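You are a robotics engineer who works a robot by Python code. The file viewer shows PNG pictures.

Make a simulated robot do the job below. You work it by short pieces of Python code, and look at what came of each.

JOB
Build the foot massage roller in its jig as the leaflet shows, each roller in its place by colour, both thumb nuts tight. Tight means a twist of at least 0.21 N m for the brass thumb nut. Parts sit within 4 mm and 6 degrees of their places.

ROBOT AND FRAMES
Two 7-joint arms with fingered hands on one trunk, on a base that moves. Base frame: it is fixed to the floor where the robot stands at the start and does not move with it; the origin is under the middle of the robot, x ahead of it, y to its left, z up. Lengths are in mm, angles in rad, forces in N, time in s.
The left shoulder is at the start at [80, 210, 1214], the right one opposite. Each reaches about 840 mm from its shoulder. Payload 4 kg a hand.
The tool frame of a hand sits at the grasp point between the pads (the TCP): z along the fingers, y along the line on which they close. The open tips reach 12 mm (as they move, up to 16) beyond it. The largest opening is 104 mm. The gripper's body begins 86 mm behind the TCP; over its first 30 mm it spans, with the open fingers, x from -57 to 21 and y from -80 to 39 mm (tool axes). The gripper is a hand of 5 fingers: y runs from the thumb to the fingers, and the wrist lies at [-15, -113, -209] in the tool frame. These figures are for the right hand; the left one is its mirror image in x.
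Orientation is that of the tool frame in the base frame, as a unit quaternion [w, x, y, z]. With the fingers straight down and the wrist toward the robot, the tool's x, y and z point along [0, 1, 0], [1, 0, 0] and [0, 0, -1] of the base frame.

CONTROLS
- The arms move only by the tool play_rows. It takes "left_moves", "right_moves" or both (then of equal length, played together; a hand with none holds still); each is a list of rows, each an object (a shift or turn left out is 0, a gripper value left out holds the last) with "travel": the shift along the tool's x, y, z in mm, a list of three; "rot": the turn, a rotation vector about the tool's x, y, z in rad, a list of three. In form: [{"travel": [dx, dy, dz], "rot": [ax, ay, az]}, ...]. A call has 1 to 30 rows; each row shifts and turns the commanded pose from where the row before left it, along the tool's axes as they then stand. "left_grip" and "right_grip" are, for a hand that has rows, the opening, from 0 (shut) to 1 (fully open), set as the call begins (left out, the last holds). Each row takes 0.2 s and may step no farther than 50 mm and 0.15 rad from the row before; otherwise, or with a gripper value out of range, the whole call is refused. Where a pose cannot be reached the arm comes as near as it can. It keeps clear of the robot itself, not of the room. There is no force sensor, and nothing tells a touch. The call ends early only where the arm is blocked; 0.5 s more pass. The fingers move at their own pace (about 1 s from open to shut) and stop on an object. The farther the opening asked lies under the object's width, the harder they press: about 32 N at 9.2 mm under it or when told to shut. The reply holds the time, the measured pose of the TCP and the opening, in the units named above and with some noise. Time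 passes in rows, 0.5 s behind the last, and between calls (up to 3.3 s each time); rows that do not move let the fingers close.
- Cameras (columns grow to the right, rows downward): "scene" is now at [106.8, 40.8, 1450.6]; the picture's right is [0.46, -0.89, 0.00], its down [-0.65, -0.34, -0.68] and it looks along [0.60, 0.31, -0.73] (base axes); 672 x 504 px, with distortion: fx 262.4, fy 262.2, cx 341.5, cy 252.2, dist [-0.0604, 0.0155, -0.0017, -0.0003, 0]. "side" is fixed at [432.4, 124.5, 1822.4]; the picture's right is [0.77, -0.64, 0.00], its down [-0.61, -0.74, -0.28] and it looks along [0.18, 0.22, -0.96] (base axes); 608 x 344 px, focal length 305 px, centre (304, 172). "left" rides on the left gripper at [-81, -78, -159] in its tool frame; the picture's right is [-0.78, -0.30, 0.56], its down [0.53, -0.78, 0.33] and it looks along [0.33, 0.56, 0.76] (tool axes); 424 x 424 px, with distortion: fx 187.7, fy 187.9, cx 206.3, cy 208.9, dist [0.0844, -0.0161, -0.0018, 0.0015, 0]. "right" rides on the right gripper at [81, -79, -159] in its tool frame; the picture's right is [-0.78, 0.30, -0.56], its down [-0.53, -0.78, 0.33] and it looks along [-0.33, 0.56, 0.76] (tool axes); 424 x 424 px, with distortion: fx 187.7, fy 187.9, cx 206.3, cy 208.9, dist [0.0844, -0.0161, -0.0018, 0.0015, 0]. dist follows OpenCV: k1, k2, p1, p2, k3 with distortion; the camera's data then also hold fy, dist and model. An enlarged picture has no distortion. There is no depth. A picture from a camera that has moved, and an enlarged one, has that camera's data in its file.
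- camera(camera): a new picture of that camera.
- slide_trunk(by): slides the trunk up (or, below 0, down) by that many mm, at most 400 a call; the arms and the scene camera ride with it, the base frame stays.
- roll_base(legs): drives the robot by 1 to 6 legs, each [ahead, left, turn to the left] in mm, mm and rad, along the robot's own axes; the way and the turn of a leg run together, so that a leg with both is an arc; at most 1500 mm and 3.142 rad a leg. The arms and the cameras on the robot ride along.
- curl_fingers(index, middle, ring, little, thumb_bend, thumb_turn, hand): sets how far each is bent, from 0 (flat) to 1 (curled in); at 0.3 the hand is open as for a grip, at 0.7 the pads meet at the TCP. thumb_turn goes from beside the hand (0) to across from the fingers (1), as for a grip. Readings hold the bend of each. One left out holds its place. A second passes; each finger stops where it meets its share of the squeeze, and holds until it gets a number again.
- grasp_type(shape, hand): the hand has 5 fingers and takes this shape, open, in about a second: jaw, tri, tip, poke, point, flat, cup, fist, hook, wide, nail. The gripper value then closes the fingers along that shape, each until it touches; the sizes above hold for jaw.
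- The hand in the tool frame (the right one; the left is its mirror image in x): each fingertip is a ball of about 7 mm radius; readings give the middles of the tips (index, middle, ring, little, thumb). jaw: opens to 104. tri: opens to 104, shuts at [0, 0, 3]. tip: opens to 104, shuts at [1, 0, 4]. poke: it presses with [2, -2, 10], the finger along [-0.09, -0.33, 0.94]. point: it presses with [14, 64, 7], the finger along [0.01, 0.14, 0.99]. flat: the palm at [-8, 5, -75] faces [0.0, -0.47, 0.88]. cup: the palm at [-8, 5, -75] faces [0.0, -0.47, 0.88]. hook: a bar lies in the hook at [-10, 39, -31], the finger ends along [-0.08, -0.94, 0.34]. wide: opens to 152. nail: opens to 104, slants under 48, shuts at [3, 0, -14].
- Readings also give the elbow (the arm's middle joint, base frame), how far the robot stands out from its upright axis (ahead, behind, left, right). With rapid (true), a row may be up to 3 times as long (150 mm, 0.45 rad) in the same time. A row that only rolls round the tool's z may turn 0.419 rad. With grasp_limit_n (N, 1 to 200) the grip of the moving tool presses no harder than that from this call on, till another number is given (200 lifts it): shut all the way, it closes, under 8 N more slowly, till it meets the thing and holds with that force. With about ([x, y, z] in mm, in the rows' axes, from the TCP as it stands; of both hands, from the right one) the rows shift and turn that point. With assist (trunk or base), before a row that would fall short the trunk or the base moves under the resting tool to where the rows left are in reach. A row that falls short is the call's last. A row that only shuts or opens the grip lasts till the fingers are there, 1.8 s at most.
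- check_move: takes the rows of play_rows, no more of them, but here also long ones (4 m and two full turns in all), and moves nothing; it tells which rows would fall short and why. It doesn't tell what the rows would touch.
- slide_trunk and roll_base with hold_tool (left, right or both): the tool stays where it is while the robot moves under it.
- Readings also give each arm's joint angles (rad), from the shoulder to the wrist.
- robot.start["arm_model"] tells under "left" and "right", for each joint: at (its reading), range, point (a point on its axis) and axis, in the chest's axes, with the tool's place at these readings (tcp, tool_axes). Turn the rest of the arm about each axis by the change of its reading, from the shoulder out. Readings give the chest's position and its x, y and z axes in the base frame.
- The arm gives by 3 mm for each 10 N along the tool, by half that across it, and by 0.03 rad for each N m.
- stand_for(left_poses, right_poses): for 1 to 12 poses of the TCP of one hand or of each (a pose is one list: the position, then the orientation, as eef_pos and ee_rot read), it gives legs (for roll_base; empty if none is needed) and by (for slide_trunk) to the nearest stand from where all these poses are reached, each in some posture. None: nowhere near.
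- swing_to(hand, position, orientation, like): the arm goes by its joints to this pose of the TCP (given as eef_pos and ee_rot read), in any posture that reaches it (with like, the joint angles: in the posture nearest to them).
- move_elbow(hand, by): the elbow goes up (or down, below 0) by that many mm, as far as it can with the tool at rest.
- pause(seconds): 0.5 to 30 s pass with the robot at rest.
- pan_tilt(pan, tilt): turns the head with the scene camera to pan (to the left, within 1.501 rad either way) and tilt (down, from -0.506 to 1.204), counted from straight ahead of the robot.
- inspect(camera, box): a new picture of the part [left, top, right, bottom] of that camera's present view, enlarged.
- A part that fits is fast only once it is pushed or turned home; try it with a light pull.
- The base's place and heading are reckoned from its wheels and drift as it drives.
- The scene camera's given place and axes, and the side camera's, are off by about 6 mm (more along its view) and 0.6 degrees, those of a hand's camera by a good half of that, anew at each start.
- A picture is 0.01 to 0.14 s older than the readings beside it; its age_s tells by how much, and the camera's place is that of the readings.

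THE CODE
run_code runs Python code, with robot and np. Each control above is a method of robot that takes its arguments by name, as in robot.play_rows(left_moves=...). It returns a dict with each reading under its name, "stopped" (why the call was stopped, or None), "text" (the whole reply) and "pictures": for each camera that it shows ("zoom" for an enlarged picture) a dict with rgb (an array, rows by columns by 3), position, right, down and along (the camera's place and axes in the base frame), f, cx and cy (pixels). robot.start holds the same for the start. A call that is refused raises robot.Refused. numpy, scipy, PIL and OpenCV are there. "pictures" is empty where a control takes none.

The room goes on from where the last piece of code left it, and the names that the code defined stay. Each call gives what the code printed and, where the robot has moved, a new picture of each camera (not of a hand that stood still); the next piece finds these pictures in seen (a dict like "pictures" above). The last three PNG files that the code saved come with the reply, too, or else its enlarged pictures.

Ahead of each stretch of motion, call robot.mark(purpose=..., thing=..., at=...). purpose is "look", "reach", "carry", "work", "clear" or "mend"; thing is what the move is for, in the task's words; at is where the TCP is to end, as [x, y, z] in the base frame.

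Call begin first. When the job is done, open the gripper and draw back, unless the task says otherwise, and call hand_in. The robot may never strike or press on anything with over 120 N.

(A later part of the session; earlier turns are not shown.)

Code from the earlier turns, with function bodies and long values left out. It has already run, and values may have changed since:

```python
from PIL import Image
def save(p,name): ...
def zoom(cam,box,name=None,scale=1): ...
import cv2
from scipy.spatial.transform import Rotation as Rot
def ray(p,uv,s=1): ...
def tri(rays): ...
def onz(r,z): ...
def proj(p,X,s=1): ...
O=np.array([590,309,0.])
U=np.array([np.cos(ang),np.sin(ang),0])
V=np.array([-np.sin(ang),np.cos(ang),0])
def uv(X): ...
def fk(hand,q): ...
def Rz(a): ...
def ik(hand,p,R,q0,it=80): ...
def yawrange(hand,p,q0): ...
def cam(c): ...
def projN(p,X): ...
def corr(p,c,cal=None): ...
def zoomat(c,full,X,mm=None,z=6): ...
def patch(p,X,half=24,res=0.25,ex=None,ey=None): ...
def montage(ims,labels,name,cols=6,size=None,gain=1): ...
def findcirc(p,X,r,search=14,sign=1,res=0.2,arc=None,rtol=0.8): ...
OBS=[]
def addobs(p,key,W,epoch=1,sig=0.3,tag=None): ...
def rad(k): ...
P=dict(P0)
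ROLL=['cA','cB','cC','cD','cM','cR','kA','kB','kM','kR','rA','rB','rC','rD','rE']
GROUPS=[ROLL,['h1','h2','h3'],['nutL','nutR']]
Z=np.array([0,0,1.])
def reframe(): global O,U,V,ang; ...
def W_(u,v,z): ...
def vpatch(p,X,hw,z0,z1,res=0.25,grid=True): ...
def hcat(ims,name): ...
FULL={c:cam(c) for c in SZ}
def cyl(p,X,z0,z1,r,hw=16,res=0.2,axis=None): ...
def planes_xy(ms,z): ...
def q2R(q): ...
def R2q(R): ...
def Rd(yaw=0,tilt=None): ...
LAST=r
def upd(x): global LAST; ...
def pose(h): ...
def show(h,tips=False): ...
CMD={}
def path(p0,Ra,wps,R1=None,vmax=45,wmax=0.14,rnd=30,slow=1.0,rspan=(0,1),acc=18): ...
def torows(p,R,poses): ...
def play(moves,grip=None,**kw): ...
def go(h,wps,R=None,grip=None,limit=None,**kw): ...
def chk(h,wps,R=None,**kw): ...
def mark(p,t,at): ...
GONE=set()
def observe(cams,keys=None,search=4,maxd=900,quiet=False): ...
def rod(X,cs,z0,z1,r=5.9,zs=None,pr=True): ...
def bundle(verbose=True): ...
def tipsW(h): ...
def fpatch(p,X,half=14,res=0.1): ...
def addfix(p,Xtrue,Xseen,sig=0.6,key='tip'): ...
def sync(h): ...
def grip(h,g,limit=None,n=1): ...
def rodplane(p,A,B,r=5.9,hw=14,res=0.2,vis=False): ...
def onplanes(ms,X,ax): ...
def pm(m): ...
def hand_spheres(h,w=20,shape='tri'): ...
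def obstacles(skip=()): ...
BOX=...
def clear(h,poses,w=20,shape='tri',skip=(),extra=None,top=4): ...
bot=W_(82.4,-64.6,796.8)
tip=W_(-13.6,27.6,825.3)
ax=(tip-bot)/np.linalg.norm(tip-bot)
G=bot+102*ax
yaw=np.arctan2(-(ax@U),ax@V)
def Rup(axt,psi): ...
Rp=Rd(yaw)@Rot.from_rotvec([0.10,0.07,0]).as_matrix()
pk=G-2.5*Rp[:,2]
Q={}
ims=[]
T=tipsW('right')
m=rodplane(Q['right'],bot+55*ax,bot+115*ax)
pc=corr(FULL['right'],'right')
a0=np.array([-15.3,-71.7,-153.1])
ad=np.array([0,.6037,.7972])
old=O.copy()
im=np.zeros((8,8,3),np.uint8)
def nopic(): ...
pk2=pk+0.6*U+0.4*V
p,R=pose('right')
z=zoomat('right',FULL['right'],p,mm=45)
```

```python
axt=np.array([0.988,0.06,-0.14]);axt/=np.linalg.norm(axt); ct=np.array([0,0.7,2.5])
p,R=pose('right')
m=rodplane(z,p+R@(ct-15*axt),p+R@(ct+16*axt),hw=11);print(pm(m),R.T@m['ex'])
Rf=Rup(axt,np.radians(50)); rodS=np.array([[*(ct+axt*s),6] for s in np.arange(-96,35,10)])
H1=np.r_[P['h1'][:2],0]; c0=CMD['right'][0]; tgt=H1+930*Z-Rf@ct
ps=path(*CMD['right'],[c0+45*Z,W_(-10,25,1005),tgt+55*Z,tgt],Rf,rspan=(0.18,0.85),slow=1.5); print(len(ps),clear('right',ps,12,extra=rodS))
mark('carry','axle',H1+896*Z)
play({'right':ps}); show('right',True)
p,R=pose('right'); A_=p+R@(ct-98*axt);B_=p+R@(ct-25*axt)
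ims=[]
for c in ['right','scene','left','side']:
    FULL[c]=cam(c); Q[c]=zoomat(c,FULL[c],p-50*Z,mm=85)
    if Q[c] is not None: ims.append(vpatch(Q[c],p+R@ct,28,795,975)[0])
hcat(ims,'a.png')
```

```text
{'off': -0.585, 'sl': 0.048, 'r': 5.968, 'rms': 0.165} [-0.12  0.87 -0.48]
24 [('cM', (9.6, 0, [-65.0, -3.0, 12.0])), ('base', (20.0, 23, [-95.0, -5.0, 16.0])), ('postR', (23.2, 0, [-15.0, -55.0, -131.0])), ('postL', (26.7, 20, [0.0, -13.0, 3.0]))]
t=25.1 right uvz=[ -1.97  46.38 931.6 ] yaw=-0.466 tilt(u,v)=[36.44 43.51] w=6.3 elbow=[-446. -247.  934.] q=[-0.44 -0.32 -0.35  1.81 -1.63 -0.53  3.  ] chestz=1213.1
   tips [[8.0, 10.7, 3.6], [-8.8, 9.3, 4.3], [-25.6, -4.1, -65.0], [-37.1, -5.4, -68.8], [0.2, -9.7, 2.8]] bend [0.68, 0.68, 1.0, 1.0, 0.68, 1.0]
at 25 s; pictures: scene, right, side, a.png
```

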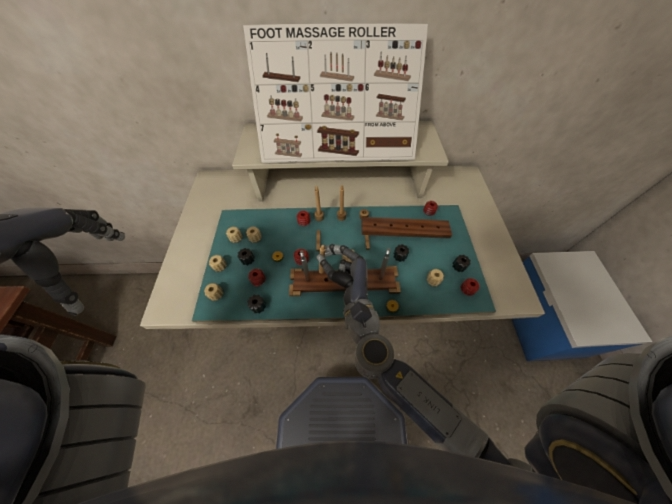

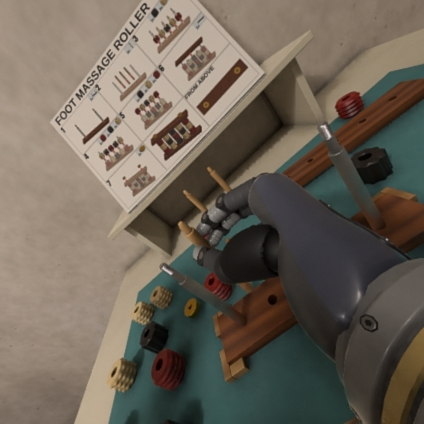

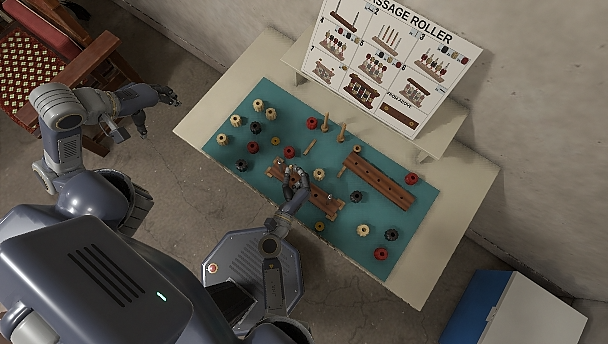

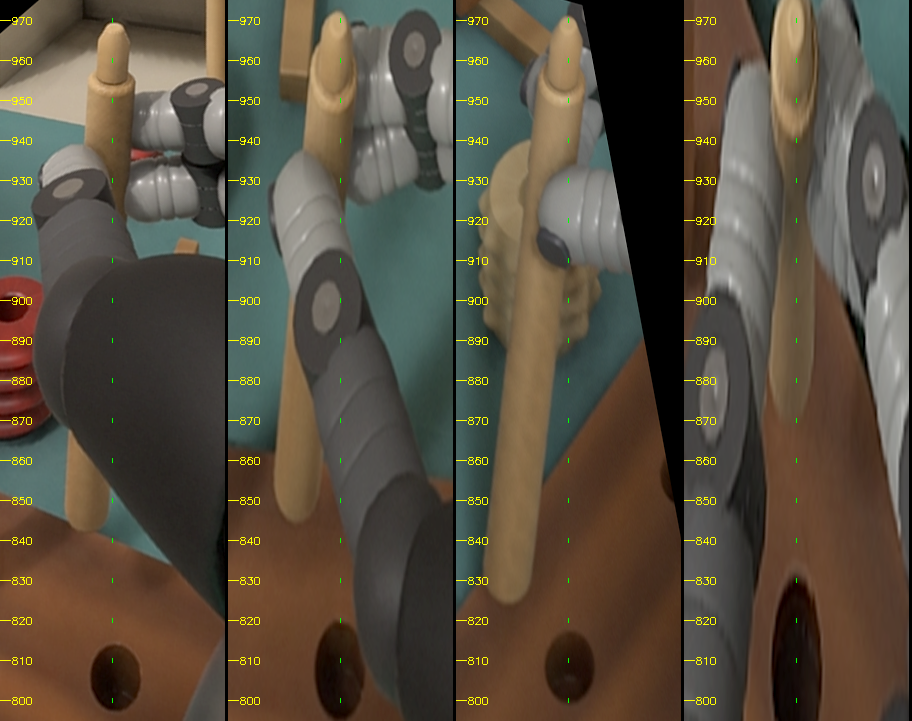

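```python
def vray(c,X,px,py,hw=28,z1=975,res=0.25):
    d=np.array(X)-Q[c]['position'];d[2]=0;d/=np.linalg.norm(d);ex=np.cross(d,Z)
    Wd=np.array([X[0],X[1],z1-py*res])+ex*(px*res-hw); o=Q[c]['position']; return o,(Wd-o)/np.linalg.norm(Wd-o)
X=p+R@ct
tp,e=tri([vray('right',X,114,27),vray('scene',X,338-228,19),vray('left',X,568-456,22)]);print(uv(tp),e)
bt,e=tri([vray('right',X,87,521),vray('scene',X,298-228,492),vray('left',X,508-456,577)]);print(uv(bt),e,np.linalg.norm(tp-bt))
ax=(tp-bt)/np.linalg.norm(tp-bt)
ml=rodplane(Q['left'],bt+10*ax,bt+65*ax);print(pm(ml))
m1=rodplane(Q['scene'],bt+4*ax,bt+20*ax,hw=9);print(pm(m1))
m2=rodplane(Q['right'],bt+3*ax,bt+13*ax,hw=9);print(pm(m2))
x,e=onplanes([ml,m1,m2],bt+9*ax,ax);print(uv(x),uv(bt+9*ax),e)
observe(['right','scene','left','side'],keys=['h1','rB','rA','nutL','kM'],maxd=1200)
axt=R.T@ax; bt_t=R.T@(x-9*ax-p); print(axt,bt_t)
R2=Rot.from_rotvec(np.cross(ax,Z)/np.linalg.norm(np.cross(ax,Z))*np.arccos(ax[2])).as_matrix()@R
p2=H1+815*Z-R2@bt_t
x=robot.check_move(right_moves=torows(p,R,[(p2,R2),(p2-25*Z,R2)]));print(x['text']); print(clear('right',[(p2-22*Z,R2)],30)); nopic()
```

```text
[  0.82  47.74 968.56] [0.5280618369653951, 0.7721784417371415, 0.544155350789081]
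[ 10.23  58.85 831.49] [0.8722331866846147, 0.7751092226111976, 0.9399410960326988] 137.8417754691414
{'off': -0.456, 'sl': 0.008, 'r': 6.1, 'rms': 0.018}
{'off': -1.393, 'sl': -0.015, 'r': 6.091, 'rms': 0.068}
{'off': -0.442, 'sl': -0.041, 'r': 5.969, 'rms': 0.089}
[  9.93  59.1  840.55] [  9.61  58.12 840.44] [-0.14  0.36 -0.3 ]
r:h1[-1.3 -1.6] r:rB[-0.9 -1.7] r:rA[-0.6 -1.4] r:nutL[-0.7 -1.4] r:kM[-2.  -1.4] s:h1[-0.  0.] s:rA[ 0. -0.] s:nutL[-0.   0.1] s:kM[-0.2  0. ] l:h1[-0.  -0.4] l:rB[ 0.  -0.4] l:rA[ 0.  -0.3] l:nutL[ 0.  -0.5] s:h1[ 0.  -0.3] s:rB[-0.  -0.1] s:nutL[ 0.1 -0.3] s:kM[-0.2 -0.2]
[ 0.97  0.06 -0.24] [-96.41  -5.37  31.85]
every row is in reach
right fingertips at the last pose, as now bent (base frame): [[582.0, 343.0, 899.0], [580.0, 340.0, 882.0], [539.0, 281.0, 882.0], [535.0, 275.0, 872.0], [563.0, 349.0, 890.0]]
[('postL', (29.2, 0, [0.0, -22.0, 3.0])), ('base', (47.3, 0, [-34.0, 12.0, -60.0])), ('postR', (50.4, 0, [-31.0, 8.0, -100.0])), ('table', (63.2, 0, [-34.0, 12.0, -60.0]))]
at 25 s; pictures: scene, side, a.png
```

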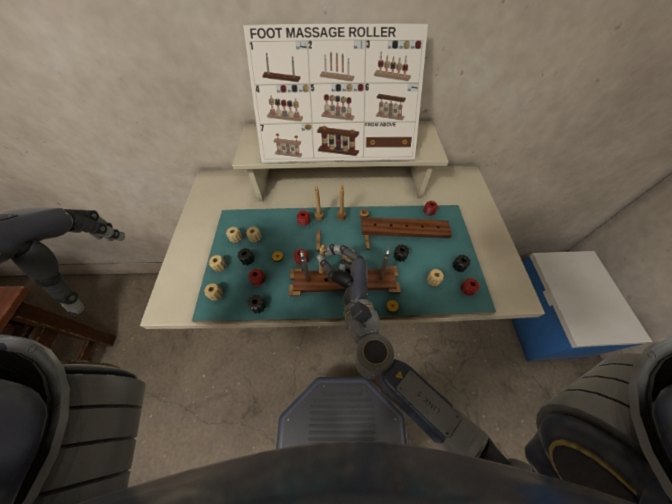

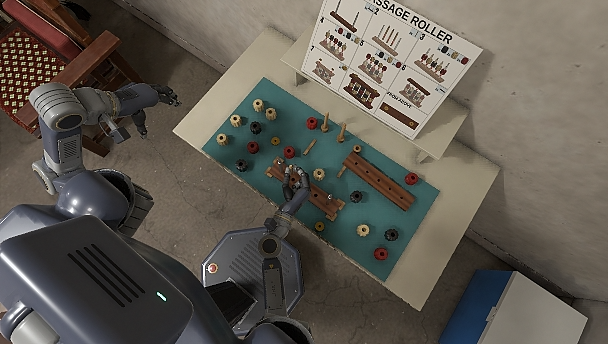

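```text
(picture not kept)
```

```python
def rel(h,p2,R2):
    """commanded pose that brings the measured pose to p2,R2"""
    p,R=pose(h); cp,cR=CMD[h]; return cp+(p2-p),R2@R.T@cR
p2=H1+814*Z-R2@bt_t
a,b=rel('right',p2,R2)
go('right',[a],b,limit=10,slow=2); show('right',True)
def axle_meas(h,axt,bt_t,segs,name='a.png'):
    p,R=pose(h); ax=R@axt; bt=p+R@bt_t; ims=[];M=[]
    for c in segs:
        FULL[c]=cam(c); Q[c]=zoomat(c,FULL[c],bt+60*Z,mm=85)
        if Q[c] is None: continue
        ims.append(vpatch(Q[c],bt,28,790,970)[0])
        for s0,s1 in segs[c]:
            z=zoomat(c,FULL[c],bt+(s0+s1)/2*ax,mm=(s1-s0)/2+14)
            m=rodplane(z,bt+s0*ax,bt+s1*ax,hw=10); m['mid']=(s0+s1)/2; m['cam']=c; M.append(m); print(c,(s0,s1),pm(m),np.array([m['ex']@U,m['ex']@V]))
    hcat(ims,name); return M,bt,ax
M,bt,ax=axle_meas('right',axt,bt_t,{'right':[(3,13),(106,119)],'scene':[(3,18),(106,116)],'left':[(3,25),(25,70)],'side':[]})
print(uv(bt),ax)
```

```text
t=25.9 right uvz=[ -6.56  44.28 915.4 ] yaw=-0.486 tilt(u,v)=[35.68 42.68] w=6.3 elbow=[-452. -246.  936.] q=[-0.41 -0.33 -0.37  1.84 -1.45 -0.53  2.76] chestz=1213.1
   tips [[8.0, 10.7, 3.6], [-8.8, 9.3, 4.3], [-25.6, -4.1, -65.0], [-37.1, -5.4, -68.8], [0.2, -9.7, 2.8]] bend [0.68, 0.68, 1.0, 1.0, 0.69, 1.0]
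right (3, 13) {'off': 4.128, 'sl': -0.061, 'r': 5.289, 'rms': 0.057} [ 0.34 -0.94]
right (106, 119) {'off': 2.772, 'sl': -0.001, 'r': 6.096, 'rms': 0.069} [ 0.34 -0.94]
scene (3, 18) {'off': 2.742, 'sl': -0.088, 'r': 6.412, 'rms': 0.068} [ 0.09 -1.  ]
scene (106, 116) {'off': 1.325, 'sl': -0.009, 'r': 6.011, 'rms': 0.013} [ 0.09 -1.  ]
left (3, 25) {'off': -1.372, 'sl': 0.028, 'r': 5.97, 'rms': 0.013} [-0.75 -0.66]
left (25, 70) {'off': -0.383, 'sl': 0.032, 'r': 6.012, 'rms': 0.004} [-0.75 -0.66]
[ -1.2   50.   814.03] [ 0. -0.  1.]
at 26 s; pictures: scene, right, side, a.png
```

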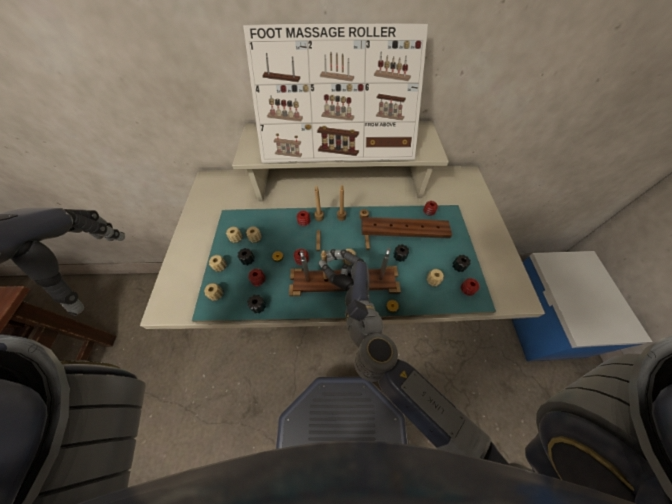

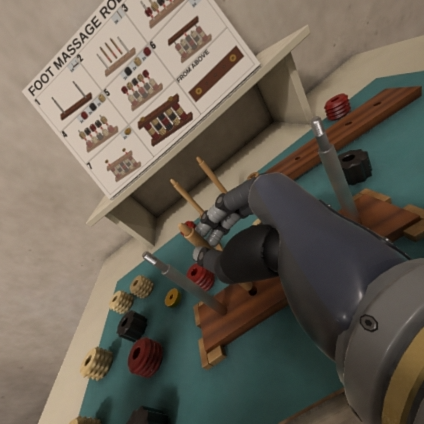

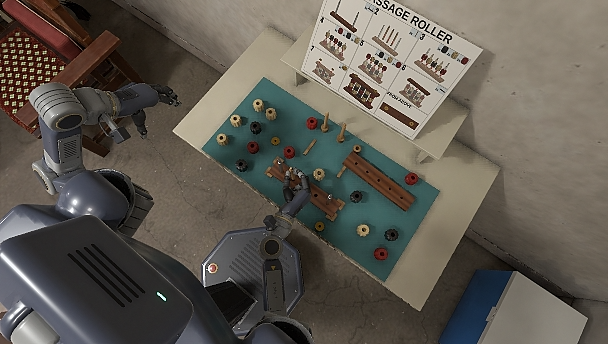

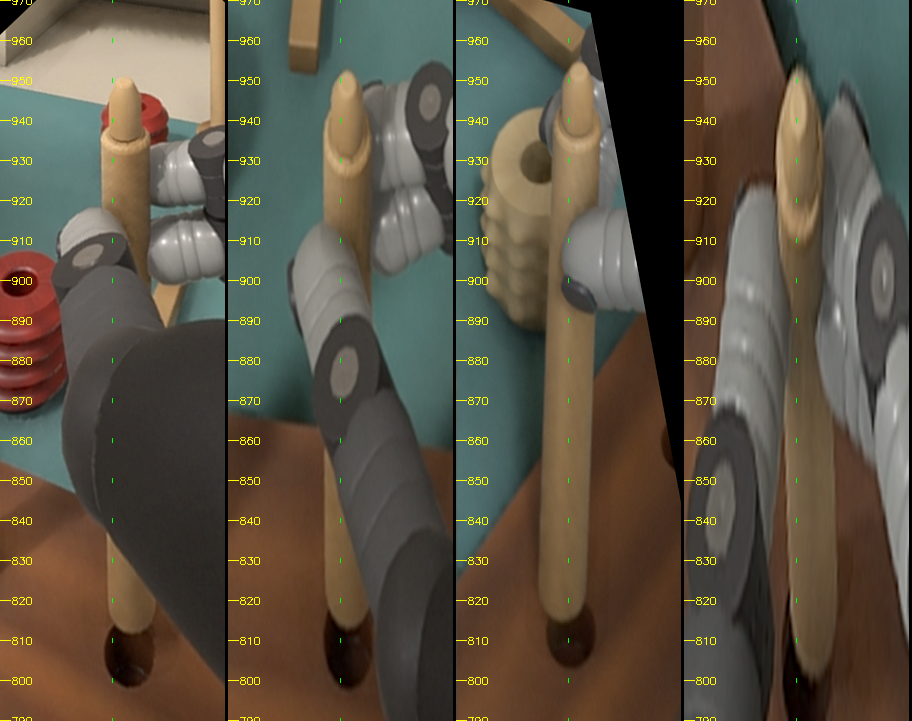

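```python
def turn_about(h,pivot,rv,shift):
    cp,cR=CMD[h]; Rr=Rot.from_rotvec(rv).as_matrix(); return pivot+Rr@(cp-pivot)+shift,Rr@cR
p,R=pose('right')
axw=Z-0.04*U; axw/=np.linalg.norm(axw); btw=H1+2.3*U+0.3*V+816.5*Z
axt=R.T@axw; bt_t=R.T@(btw-p)
a,b=turn_about('right',btw,np.cross(axw,Z),-2.3*U-0.3*V-5*Z)
play({'right':path(*CMD['right'],[a],b,acc=4,vmax=4)+[(a,b)]*2}); show('right',True)
M,bt,ax=axle_meas('right',axt,bt_t,{'right':[(106,117)],'scene':[(6,20),(104,114)],'left':[(6,25),(25,70)],'side':[]})
print(uv(bt),ax)
```

```text
t=27.2 right uvz=[ -5.47  42.54 910.  ] yaw=-0.493 tilt(u,v)=[35.09 42.63] w=0.0 elbow=[-447. -247.  936.] q=[-0.4  -0.33 -0.37  1.85 -1.34 -0.53  2.66] chestz=1213.1
   tips [[7.9, 6.5, 3.4], [-9.2, 5.2, 3.7], [-25.4, -7.3, -56.0], [-35.9, -8.7, -61.8], [1.3, -2.6, 2.9]] bend [0.7, 0.71, 0.95, 0.97, 0.7, 1.0]
right (106, 117) {'off': 3.374, 'sl': -0.0, 'r': 6.263, 'rms': 0.045} [ 0.33 -0.94]
scene (6, 20) {'off': -3.45, 'sl': 0.025, 'r': 6.168, 'rms': 0.057} [ 0.09 -1.  ]
scene (104, 114) {'off': 2.063, 'sl': -0.128, 'r': 5.351, 'rms': 0.041} [ 0.09 -1.  ]
left (6, 25) {'off': 0.854, 'sl': -0.044, 'r': 5.809, 'rms': 0.135} [-0.75 -0.66]
left (25, 70) {'off': -2.516, 'sl': 0.043, 'r': 6.181, 'rms': 0.116} [-0.75 -0.66]
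[ -0.68  46.27 810.81] [0. 0. 1.]
at 27 s; pictures: scene, right, side, a.png
```

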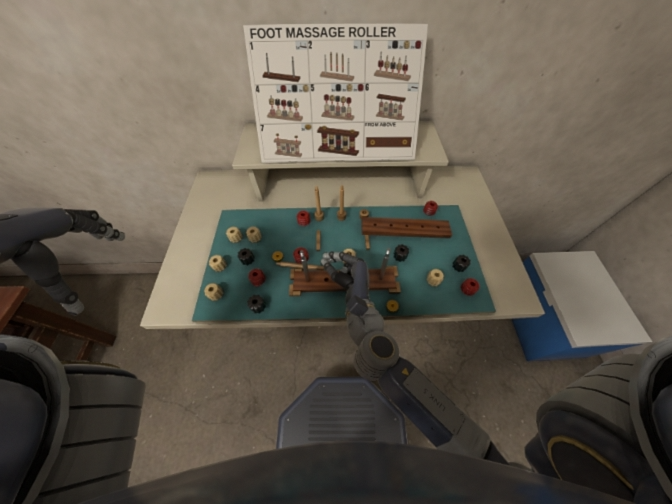

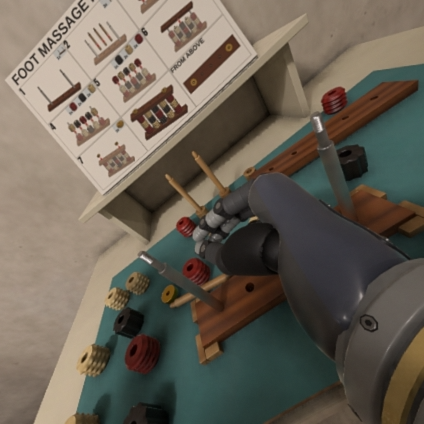

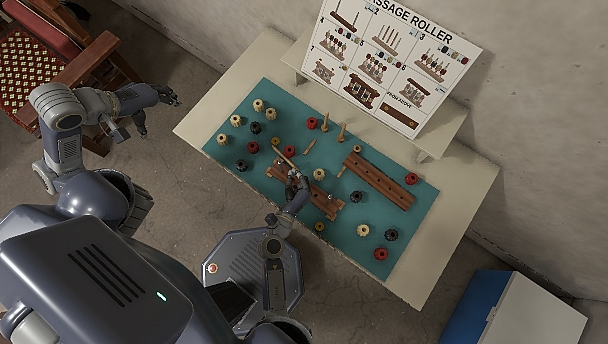

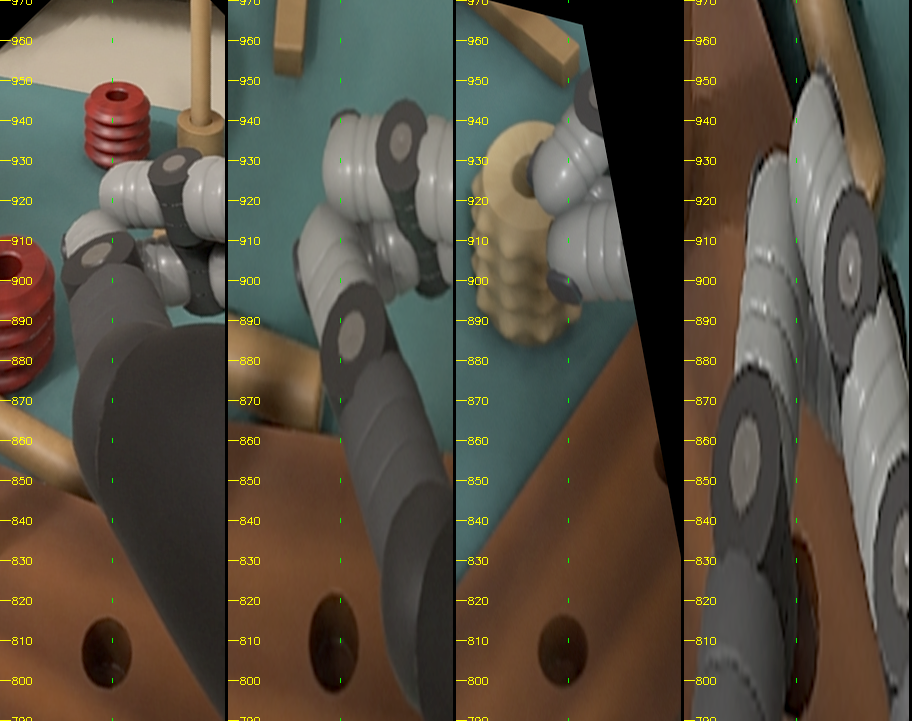

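```python
ims=[]
for c in ['scene','left','side','right']:
    FULL[c]=cam(c); Q[c]=zoomat(c,FULL[c],W_(45,110,800),mm=80)
    ims.append(patch(Q[c],W_(45,110,798),90,0.35))
montage(ims,['scene','left','side','right'],'a.png',cols=2,gain=1.3)
observe(['scene','left','side'],keys=['rB','nutL','rA','cM','h1'],maxd=1200,search=8)
```

```text
s:nutL[-0.   0.1] s:rA[-0. -0.] s:h1[-0.  0.] l:rB[4.  0.6] l:nutL[ 0.  -0.5] l:rA[ 0.  -0.3] l:h1[-0.  -0.5] s:rB[3.9 0.7] s:nutL[ 0.1 -0.4]
at 27 s; pictures: a.png
```

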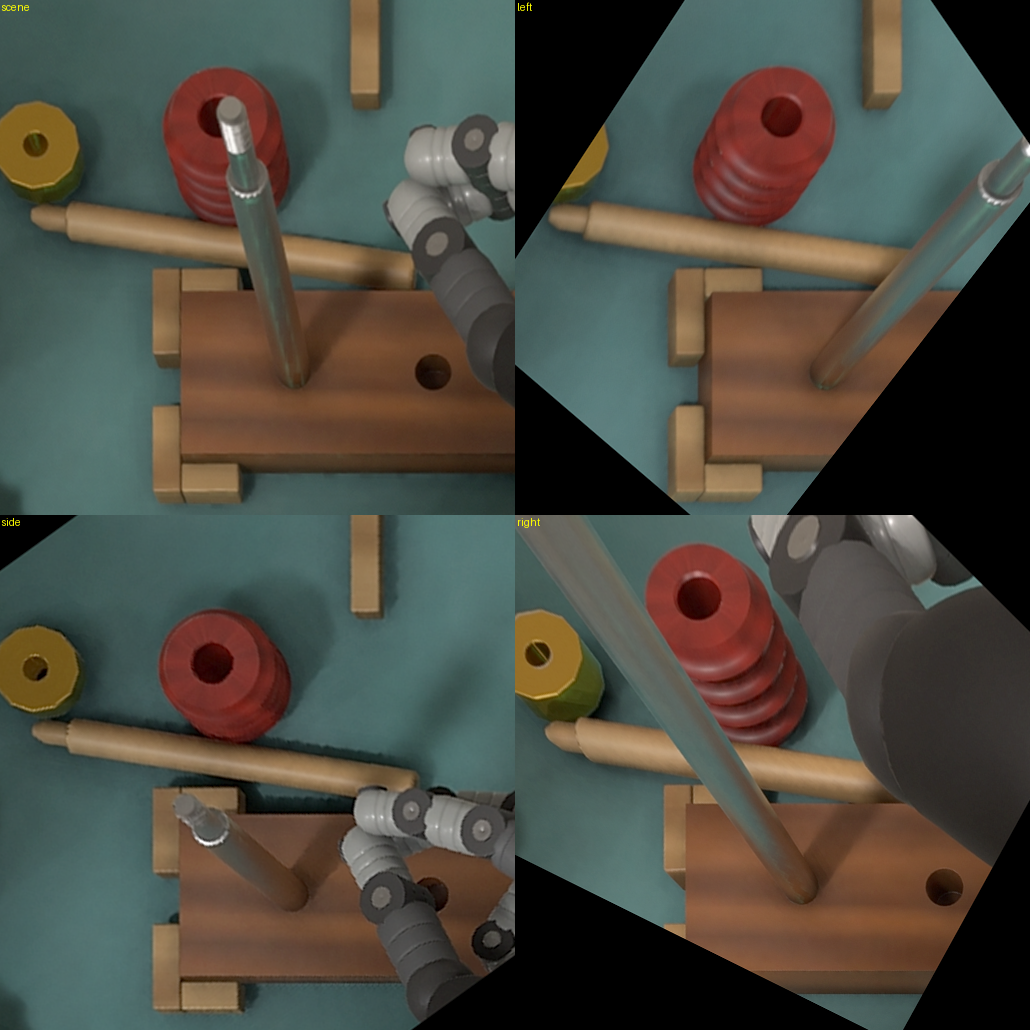

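```python
def moved(k):
    """part has moved: keep its old sightings under another name"""
    new=k+'_%d'%len(OBS); P[new]=P[k].copy(); GONE.add(new); tag='t%.1f'%LAST['t']
    for o in OBS:
        if o['key']==k and o['tag']!=tag: o['key']=new
    for g in GROUPS:
        if k in g: g.append(new)
GROUPS[0]=list(ROLL)
moved('rB'); P['rB']=P['rB']+4*U+0.6*V
sdp=bundle(2); reframe(); print(P['h2'],uv(P['rB']),uv(P['nutL']))
for c in ['scene','left','side']: Q[c]=zoomat(c,FULL[c],W_(50,150,800),mm=45)
bot=W_(39.8,55,797.5);tip=W_(59.4,189,797.5);ax=(tip-bot)/np.linalg.norm(tip-bot)
ms=[rodplane(Q[c],bot+75*ax,bot+118*ax) for c in ['scene','left','side']];print([pm(m) for m in ms])
x,e=onplanes(ms,bot+100*ax,ax);print(uv(x),e)
G=bot+102*ax; yaw=np.arctan2(-(ax@U),ax@V); print(uv(G),yaw)
sync('right'); c0=CMD['right'][0]
hov=G.copy();hov[2]=900
ps=path(*CMD['right'],[c0+W_(-15,-10,90)-O,W_(30,150,1015),hov+20*Z],Rd(yaw),rspan=(0.12,0.72)); print(len(ps),clear('right',ps,10))
print(clear('right',[(G-8*Z,Rd(yaw))],22,'nail',top=6)); nopic()
```

```text
scene [-0.32  0.24  0.01] [-6.2  -0.89  6.08] sd [0.05 0.07 0.07] [0.86 0.73 0.95] rms 0.05
side [-0.36  0.01 -0.18] [ 5.11  1.35 -7.66] sd [0.1  0.08 0.08] [1.56 1.83 0.95] rms 0.07
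left [-0.18 -0.2   0.07] [-0.38 -0.56  2.13] sd [0.1  0.09 0.09] [0.91 0.88 1.14] rms 0.03
right [-0.22  0.07 -0.34] [-1.8  -0.64  1.11] sd [0.07 0.08 0.07] [0.44 0.4  0.87] rms 0.2
   ('left', 't1') [-0.01 -0.01  0.01] [-0.07 -0.03 -0.03]
   ('left', 't25.1') [-0.01 -0.01 -0.  ] [0.01 0.01 0.02]
   ('left', 't27.2') [-0.01 -0.01  0.  ] [ 0.04 -0.01  0.06]
   ('right', 't1') [-0.03  0.01  0.03] [-0.02 -0.06 -0.58]
   ('right', 't14.1') [ 0.   -0.04  0.  ] [ 0.07  0.14 -0.55]
   ('right', 't16.6') [-0.04 -0.04 -0.03] [-0.41  0.46 -0.2 ]
   ('right', 't25.1') [-0.04 -0.01 -0.07] [-0.1   0.22  0.49]
   ('right', 't7.4') [0.02 0.09 0.02] [ 0.29 -0.23  0.88]
   ('scene', 't0') [-0.02 -0.01  0.01] [ 0.   -0.02 -0.02]
   ('scene', 't1') [0.01 0.   0.  ] [-0.05  0.03 -0.05]
   ('scene', 't14.1') [-0.  0.  0.] [-0.    0.    0.01]
   ('scene', 't25.1') [ 0.    0.   -0.01] [-0.   -0.01  0.02]
   ('scene', 't27.2') [-0.  0.  0.] [-0.    0.   -0.01]
   ('scene', 't7.4') [ 0.  0. -0.] [ 0.01 -0.01  0.06]
   ('side', 't0') [-0.01  0.01  0.01] [0.01 0.02 0.03]
   ('side', 't25.1') [ 0.   -0.   -0.01] [ 0.01 -0.01 -0.04]
   ('side', 't27.2') [ 0.   -0.01 -0.  ] [-0.02 -0.01 -0.  ]
cost 71.5 bad []
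[587.66 302.27 807.01] [ 75.17 118.61 826.4 ] [ 78.77 185.25 806.08]
[{'off': 0.038, 'sl': 0.013, 'r': 5.783, 'rms': 0.062}, {'off': 0.153, 'sl': 0.005, 'r': 5.751, 'rms': 0.02}, {'off': 0.302, 'sl': 0.007, 'r': 6.002, 'rms': 0.008}]
[ 54.69 153.89 797.02] [ 0.06 -0.05 -0.01]
[ 54.56 155.93 797.5 ] -0.14523872971772478
19 [('postL', (32.6, 0, [0.0, -12.0, 3.0])), ('postR', (50.6, 0, [-9.0, 25.0, -88.0])), ('base', (70.9, 0, [-34.0, 12.0, -60.0])), ('rB', (82.9, 18, [-9.0, 12.0, 3.0]))]
[('table', (-12.4, 0, [0.0, -18.0, 3.0])), ('rB', (0.0, 0, [-34.0, 12.0, -60.0])), ('postL', (7.1, 0, [-15.0, -55.0, -131.0])), ('nutL', (8.8, 0, [1.0, 23.0, -5.0])), ('base', (12.7, 0, [0.0, -27.0, -15.0])), ('rA', (38.3, 0, [0.0, -37.0, -55.0]))]
at 27 s; pictures: a.png
```

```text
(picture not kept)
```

```python
ZB=807.0;ZM=791.0;BOX['table']=(-112,420,-530,530,700,ZM);BOX['base']=(-28,28,-138,138,ZM,ZB)
G=W_(54.9,155.5,797.0); hov=G.copy();hov[2]=900
mark('mend','dropped axle',G)
play({'right':ps}); show('right')
upd(robot.grasp_type(shape='nail',hand='right')); show('right',True)
go('right',[hov-40*Z-3*Rd(yaw)[:,0]],grip=22/104,slow=1.5); show('right',True)
p,R=pose('right'); ims=[]
for c in ['right','scene','left']:
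    FULL[c]=cam(c); Q[c]=zoomat(c,FULL[c],p+15*Z,mm=65); im=Q[c]['rgb'].copy(); im=(255*(im/255.)**(1/1.3)).astype(np.uint8)
    for X in tipsW('right'): cv2.circle(im,tuple(projN(Q[c],X).round().astype(int).tolist()),2,(255,0,0),1)
    ims.append(im)
hcat(ims,'a.png')
```

```text
t=31.4 right uvz=[ 57.15 156.42 919.7 ] yaw=-0.145 tilt(u,v)=[-0.22  0.13] w=0.0 elbow=[-181.  -81.  990.] q=[-0.68  0.79 -0.41  1.26 -0.29 -1.71  1.05] chestz=1214.3
t=32.3 right uvz=[ 57.03 156.35 920.2 ] yaw=-0.145 tilt(u,v)=[-0.03  0.25] w=95.8 elbow=[-181.  -81.  990.] q=[-0.68  0.79 -0.41  1.26 -0.29 -1.71  1.05] chestz=1214.3
   tips [[1.5, 54.4, 4.4], [-9.3, -4.8, -44.9], [-25.1, -5.8, -58.9], [-35.6, -8.7, -64.3], [0.1, -54.5, 3.0]] bend [0.33, 0.92, 0.98, 0.98, 0.32, 0.97]
t=33.6 right uvz=[ 56.73 152.5  860.1 ] yaw=-0.145 tilt(u,v)=[-0.03  0.25] w=34.8 elbow=[-196.  -99.  974.] q=[-0.67  0.69 -0.42  1.2  -0.32 -1.57  1.11] chestz=1214.3
   tips [[2.0, 20.8, -14.2], [-9.1, -4.3, -47.0], [-25.2, -7.4, -55.6], [-35.9, -7.3, -62.7], [0.7, -26.7, -14.9]] bend [0.71, 0.93, 0.95, 0.96, 0.42, 1.0]
at 34 s; pictures: scene, right, side, a.png
```

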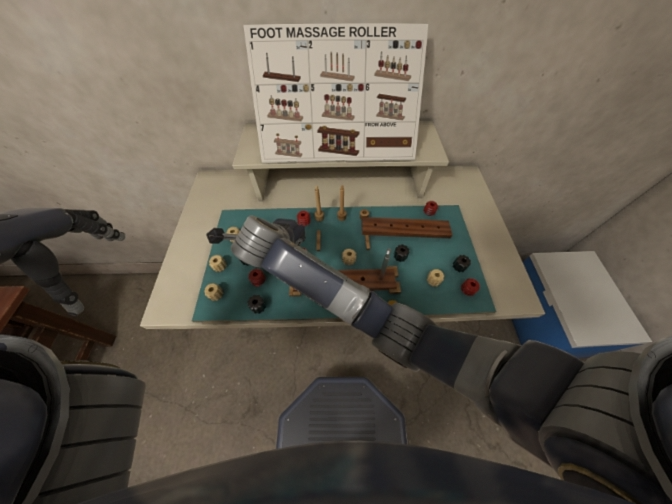

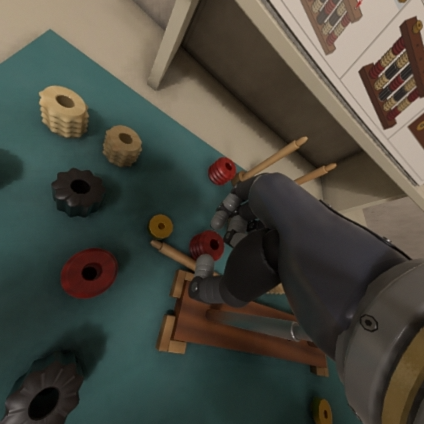

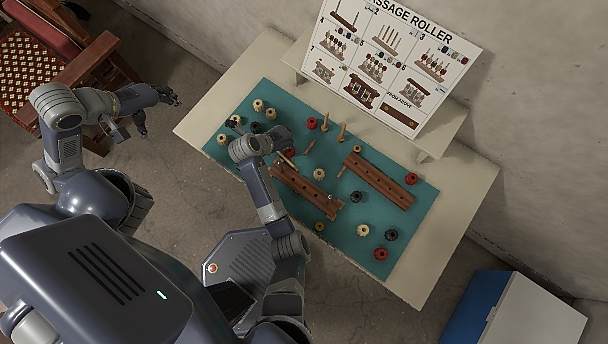

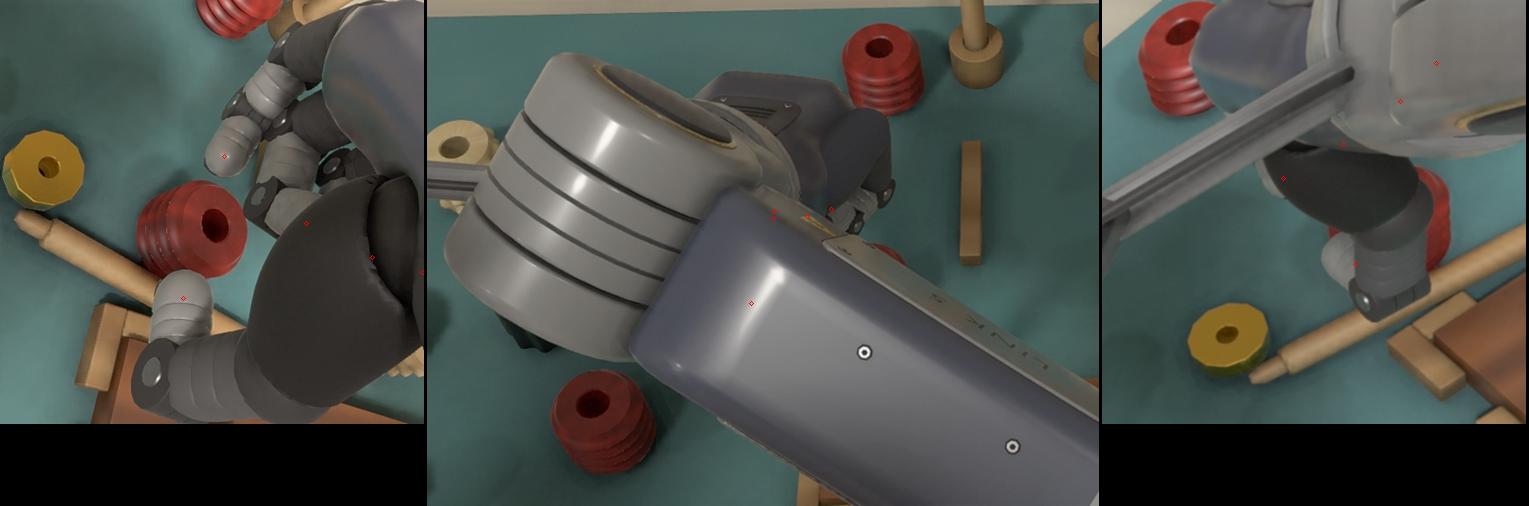

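```python
_hs=hand_spheres
def hand_spheres(h,w=20,shape='tri'):
    s=_hs(h,w,shape)
    s[(s[:,2]==-131),3]=33; s[(s[:,2]==-164),3]=38
    return s
def flat(X): return np.array([X[0],X[1],0.])
def bias(h):
    p,R=pose(h); return CMD[h][0]-p
print(bias('right'))
sync('right')
Rb=Rd(-0.65); g=flat(P['rB'])+817*Z
ps=path(*CMD['right'],[g+42*Z,g],Rb,rspan=(0,0.45),slow=1.5,vmax=25); print(len(ps),clear('right',ps,54,'tip',skip=('rB',)))
d=W_(140,125,817)
print(clear('right',path(g,Rb,[g+10*Z,d+10*Z,d]),54,'tip',skip=('rB',)))
mark('mend','red roller beside the dropped axle',g)
play({'right':[CMD['right']]*2+ps},{'right':0.53},grasp_limit_n=5); show('right',True)
grip('right',0,5); show('right',True)
FULL['right']=cam('right'); z=zoomat('right',FULL['right'],g,mm=50); Image.fromarray(z['rgb']).save('a.png')
```

```text
[-2.2  -0.55 -0.1 ]
9 [('postL', (6.2, 8, [-30.0, -24.0, -118.0])), ('base', (13.8, 8, [0.0, -34.0, 3.0])), ('table', (15.5, 8, [0.0, -34.0, 3.0])), ('nutL', (33.0, 8, [0.0, -34.0, 3.0]))]
[('rC', (11.3, 2, [1.0, 43.0, -12.0])), ('table', (15.5, 2, [0.0, -34.0, 3.0])), ('postL', (19.9, 0, [-15.0, -55.0, -131.0])), ('nutL', (26.7, 1, [0.0, -34.0, 3.0]))]
t=36.8 right uvz=[ 73.21 117.75 816.2 ] yaw=-0.649 tilt(u,v)=[ 0.11 -0.33] w=54.9 elbow=[-190.  -73.  987.] q=[-0.74  0.77 -0.33  0.9  -0.42 -1.66  1.56] chestz=1214.3
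   tips [[0.6, 34.4, -7.8], [-9.1, -4.3, -47.0], [-25.8, -7.0, -56.2], [-35.9, -7.3, -62.7], [-0.7, -36.2, -8.4]] bend [0.54, 0.93, 0.95, 0.96, 0.38, 1.0]
t=38.5 right uvz=[ 73.31 117.72 816.7 ] yaw=-0.649 tilt(u,v)=[ 0.11 -0.33] w=32.1 elbow=[-190.  -73.  987.] q=[-0.74  0.78 -0.33  0.9  -0.42 -1.66  1.56] chestz=1214.3
   tips [[2.5, 22.6, -12.8], [-9.4, -3.2, -51.8], [-25.1, -6.2, -59.7], [-36.4, -7.7, -65.7], [1.8, -26.0, -14.1]] bend [0.7, 0.96, 0.98, 0.99, 0.48, 1.0]
at 38 s; pictures: scene, right, side, a.png
```

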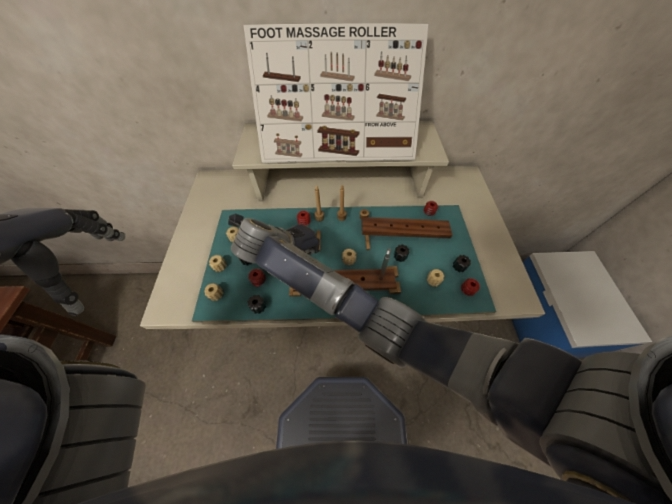

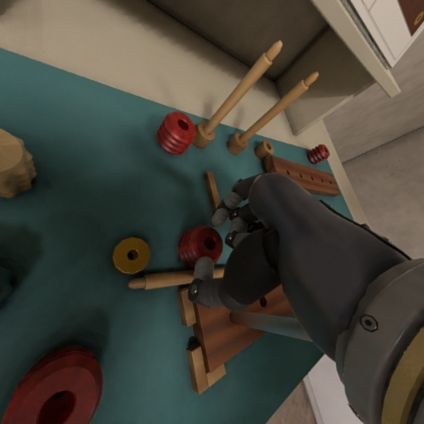

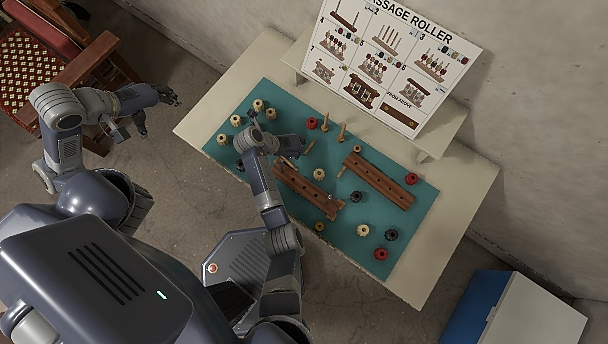

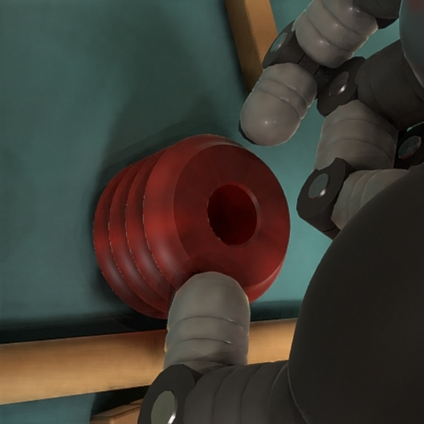

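```python
grip('right',0.47,5)
a,b=rel('right',flat(P['rB'])+803*Z-1.5*Rb[:,0]+1.0*Rb[:,1],Rb)
go('right',[a],b,acc=8,vmax=8); show('right',True)
grip('right',0,5); show('right',True)
FULL['right']=cam('right'); z=zoomat('right',FULL['right'],g,mm=50); Image.fromarray(z['rgb']).save('a.png')
```

```text
t=40.6 right uvz=[ 76.25 116.32 805.  ] yaw=-0.648 tilt(u,v)=[-0.04  0.11] w=49.0 elbow=[-191.  -74.  985.] q=[-0.73  0.77 -0.32  0.87 -0.42 -1.62  1.58] chestz=1214.3
   tips [[1.0, 31.0, -13.2], [-7.9, -4.0, -47.7], [-24.4, -7.1, -55.4], [-36.7, -8.3, -62.0], [1.3, -32.9, -13.9]] bend [0.59, 0.93, 0.95, 0.96, 0.38, 1.0]
t=41.9 right uvz=[ 76.15 116.35 805.  ] yaw=-0.648 tilt(u,v)=[-0.04  0.11] w=33.6 elbow=[-191.  -74.  985.] q=[-0.73  0.77 -0.32  0.87 -0.42 -1.62  1.57] chestz=1214.3
   tips [[2.6, 22.7, -14.1], [-8.2, -3.5, -51.0], [-24.3, -7.1, -58.7], [-36.0, -7.8, -64.4], [1.5, -25.7, -14.6]] bend [0.7, 0.95, 0.97, 0.98, 0.47, 1.0]
at 42 s; pictures: scene, right, side, a.png
```

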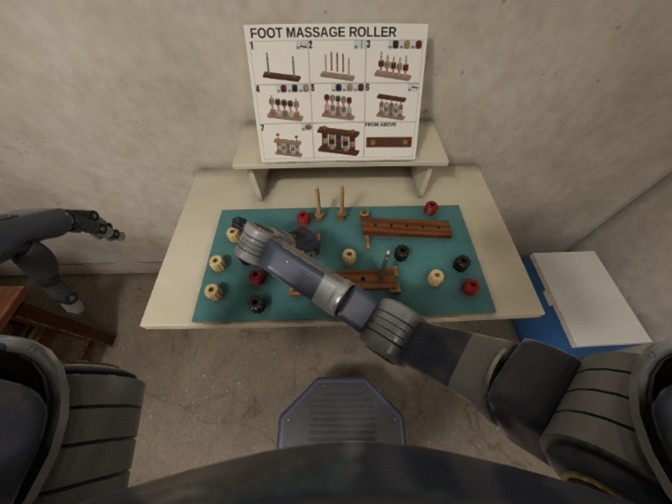

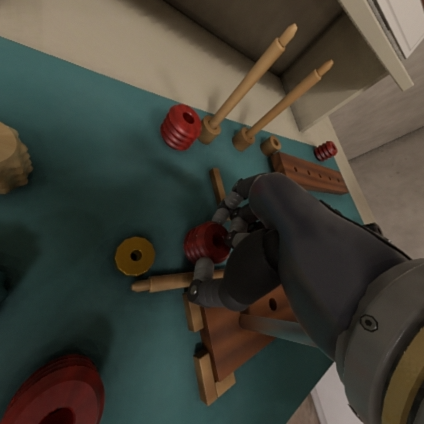

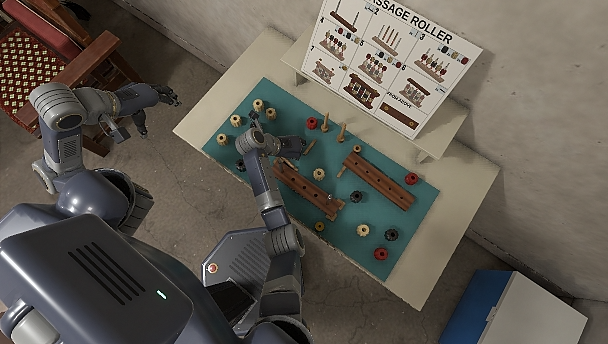

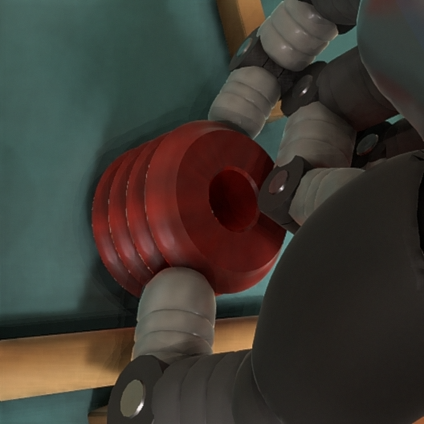

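```python
c0=CMD['right'][0]; dd=65*U+6*V
mark('mend','red roller beside the dropped axle',c0+dd)
go('right',[c0+11*Z,c0+dd+11*Z,c0+dd+0.5*Z],vmax=20,acc=7,rnd=10); show('right',True)
FULL['right']=cam('right'); z=zoomat('right',FULL['right'],c0+dd+10*Z,mm=50); Image.fromarray(z['rgb']).save('a.png')
```

```text
t=43.6 right uvz=[141.95 123.08 804.6 ] yaw=-0.648 tilt(u,v)=[-0.04  0.11] w=33.0 elbow=[-157.  -46. 1030.] q=[-0.72  0.98 -0.3   0.49 -0.4  -1.42  1.57] chestz=1214.3
   tips [[2.6, 22.7, -14.1], [-7.5, -2.3, -57.4], [-25.1, -5.4, -63.9], [-35.8, -5.8, -69.1], [1.8, -25.9, -15.5]] bend [0.7, 1.0, 1.0, 1.0, 0.49, 1.0]
at 44 s; pictures: scene, right, side, a.png
```

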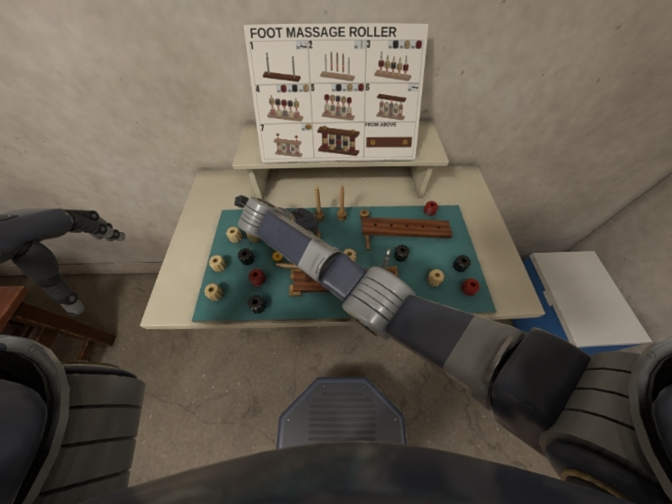

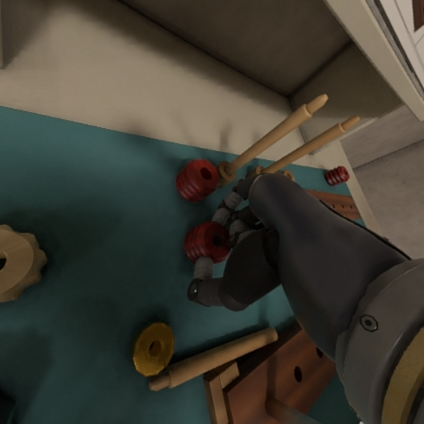

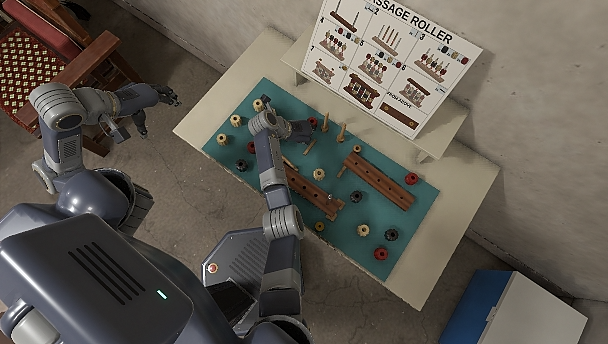

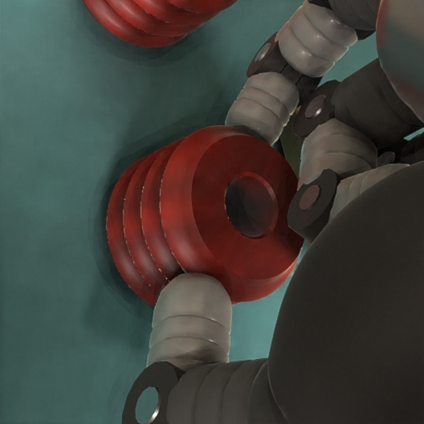

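```python
grip('right',0.47,5)
c0=CMD['right'][0]; bs=bias('right'); print(bs)
Ra=Rd(yaw); hov=flat(G)+812*Z-2*Ra[:,0]
mark('mend','dropped axle',G)
go('right',[c0+32*Z],slow=0.6,vmax=20,acc=12)
go('right',[hov+28*Z+bs,hov+bs],Ra,grip=0.21,rspan=(0,0.7),slow=2,vmax=25,rnd=15); show('right',True)
P['rB']=W_(141,125.5,826.4); moved('rB')
observe(['right','left','side'],keys=['rB','nutL','rA','kA','rC','cB','kB'],search=6,maxd=1200)
FULL['right']=cam('right'); z=zoomat('right',FULL['right'],G,mm=45); im=z['rgb'].copy()
for X in [bot,tip,G]: cv2.circle(im,tuple(projN(z,X).round().astype(int).tolist()),2,(0,255,0),1)
m=rodplane(z,bot+85*ax,bot+118*ax);print(pm(m),m['ex']@U,m['ex'][2])
FULL['left']=cam('left'); z2=zoomat('left',FULL['left'],G,mm=45);m=rodplane(z2,bot+85*ax,bot+118*ax);print(pm(m),m['ex']@U,m['ex'][2])
hcat([im,z2['rgb']],'a.png')
```

```text
[-0.19  0.89 -0.2 ]
t=47.9 right uvz=[ 54.27 154.91 812.8 ] yaw=-0.145 tilt(u,v)=[ 0.09 -0.35] w=21.1 elbow=[-211. -100.  964.] q=[-0.68  0.65 -0.44  1.1  -0.34 -1.45  1.18] chestz=1214.1
   tips [[2.4, 18.1, -13.3], [-9.0, -4.0, -46.8], [-25.5, -7.2, -55.4], [-36.9, -8.1, -62.6], [2.2, -19.5, -15.0]] bend [0.72, 0.93, 0.95, 0.96, 0.5, 1.0]
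r:rA[-0.3 -0.5] r:kA[-0.5 -0.8] r:rC[-0.1 -1. ] r:cB[-0.4 -0.7] l:rA[-0.   0.1] l:kA[-0. -0.] l:rC[ 0.1 -0.2] l:cB[-0.1 -0. ] l:kB[-0.1 -0.1] s:rC[-0.  -0.3] s:cB[ 0.  -0.2]
{'off': -3.135, 'sl': 0.009, 'r': 6.025, 'rms': 0.015} 0.9000085916248607 0.4155173197181287
{'off': -2.178, 'sl': -0.025, 'r': 5.803, 'rms': 0.125} 0.8523718699761758 0.5078565424651467
at 48 s; pictures: scene, right, side, a.png
```

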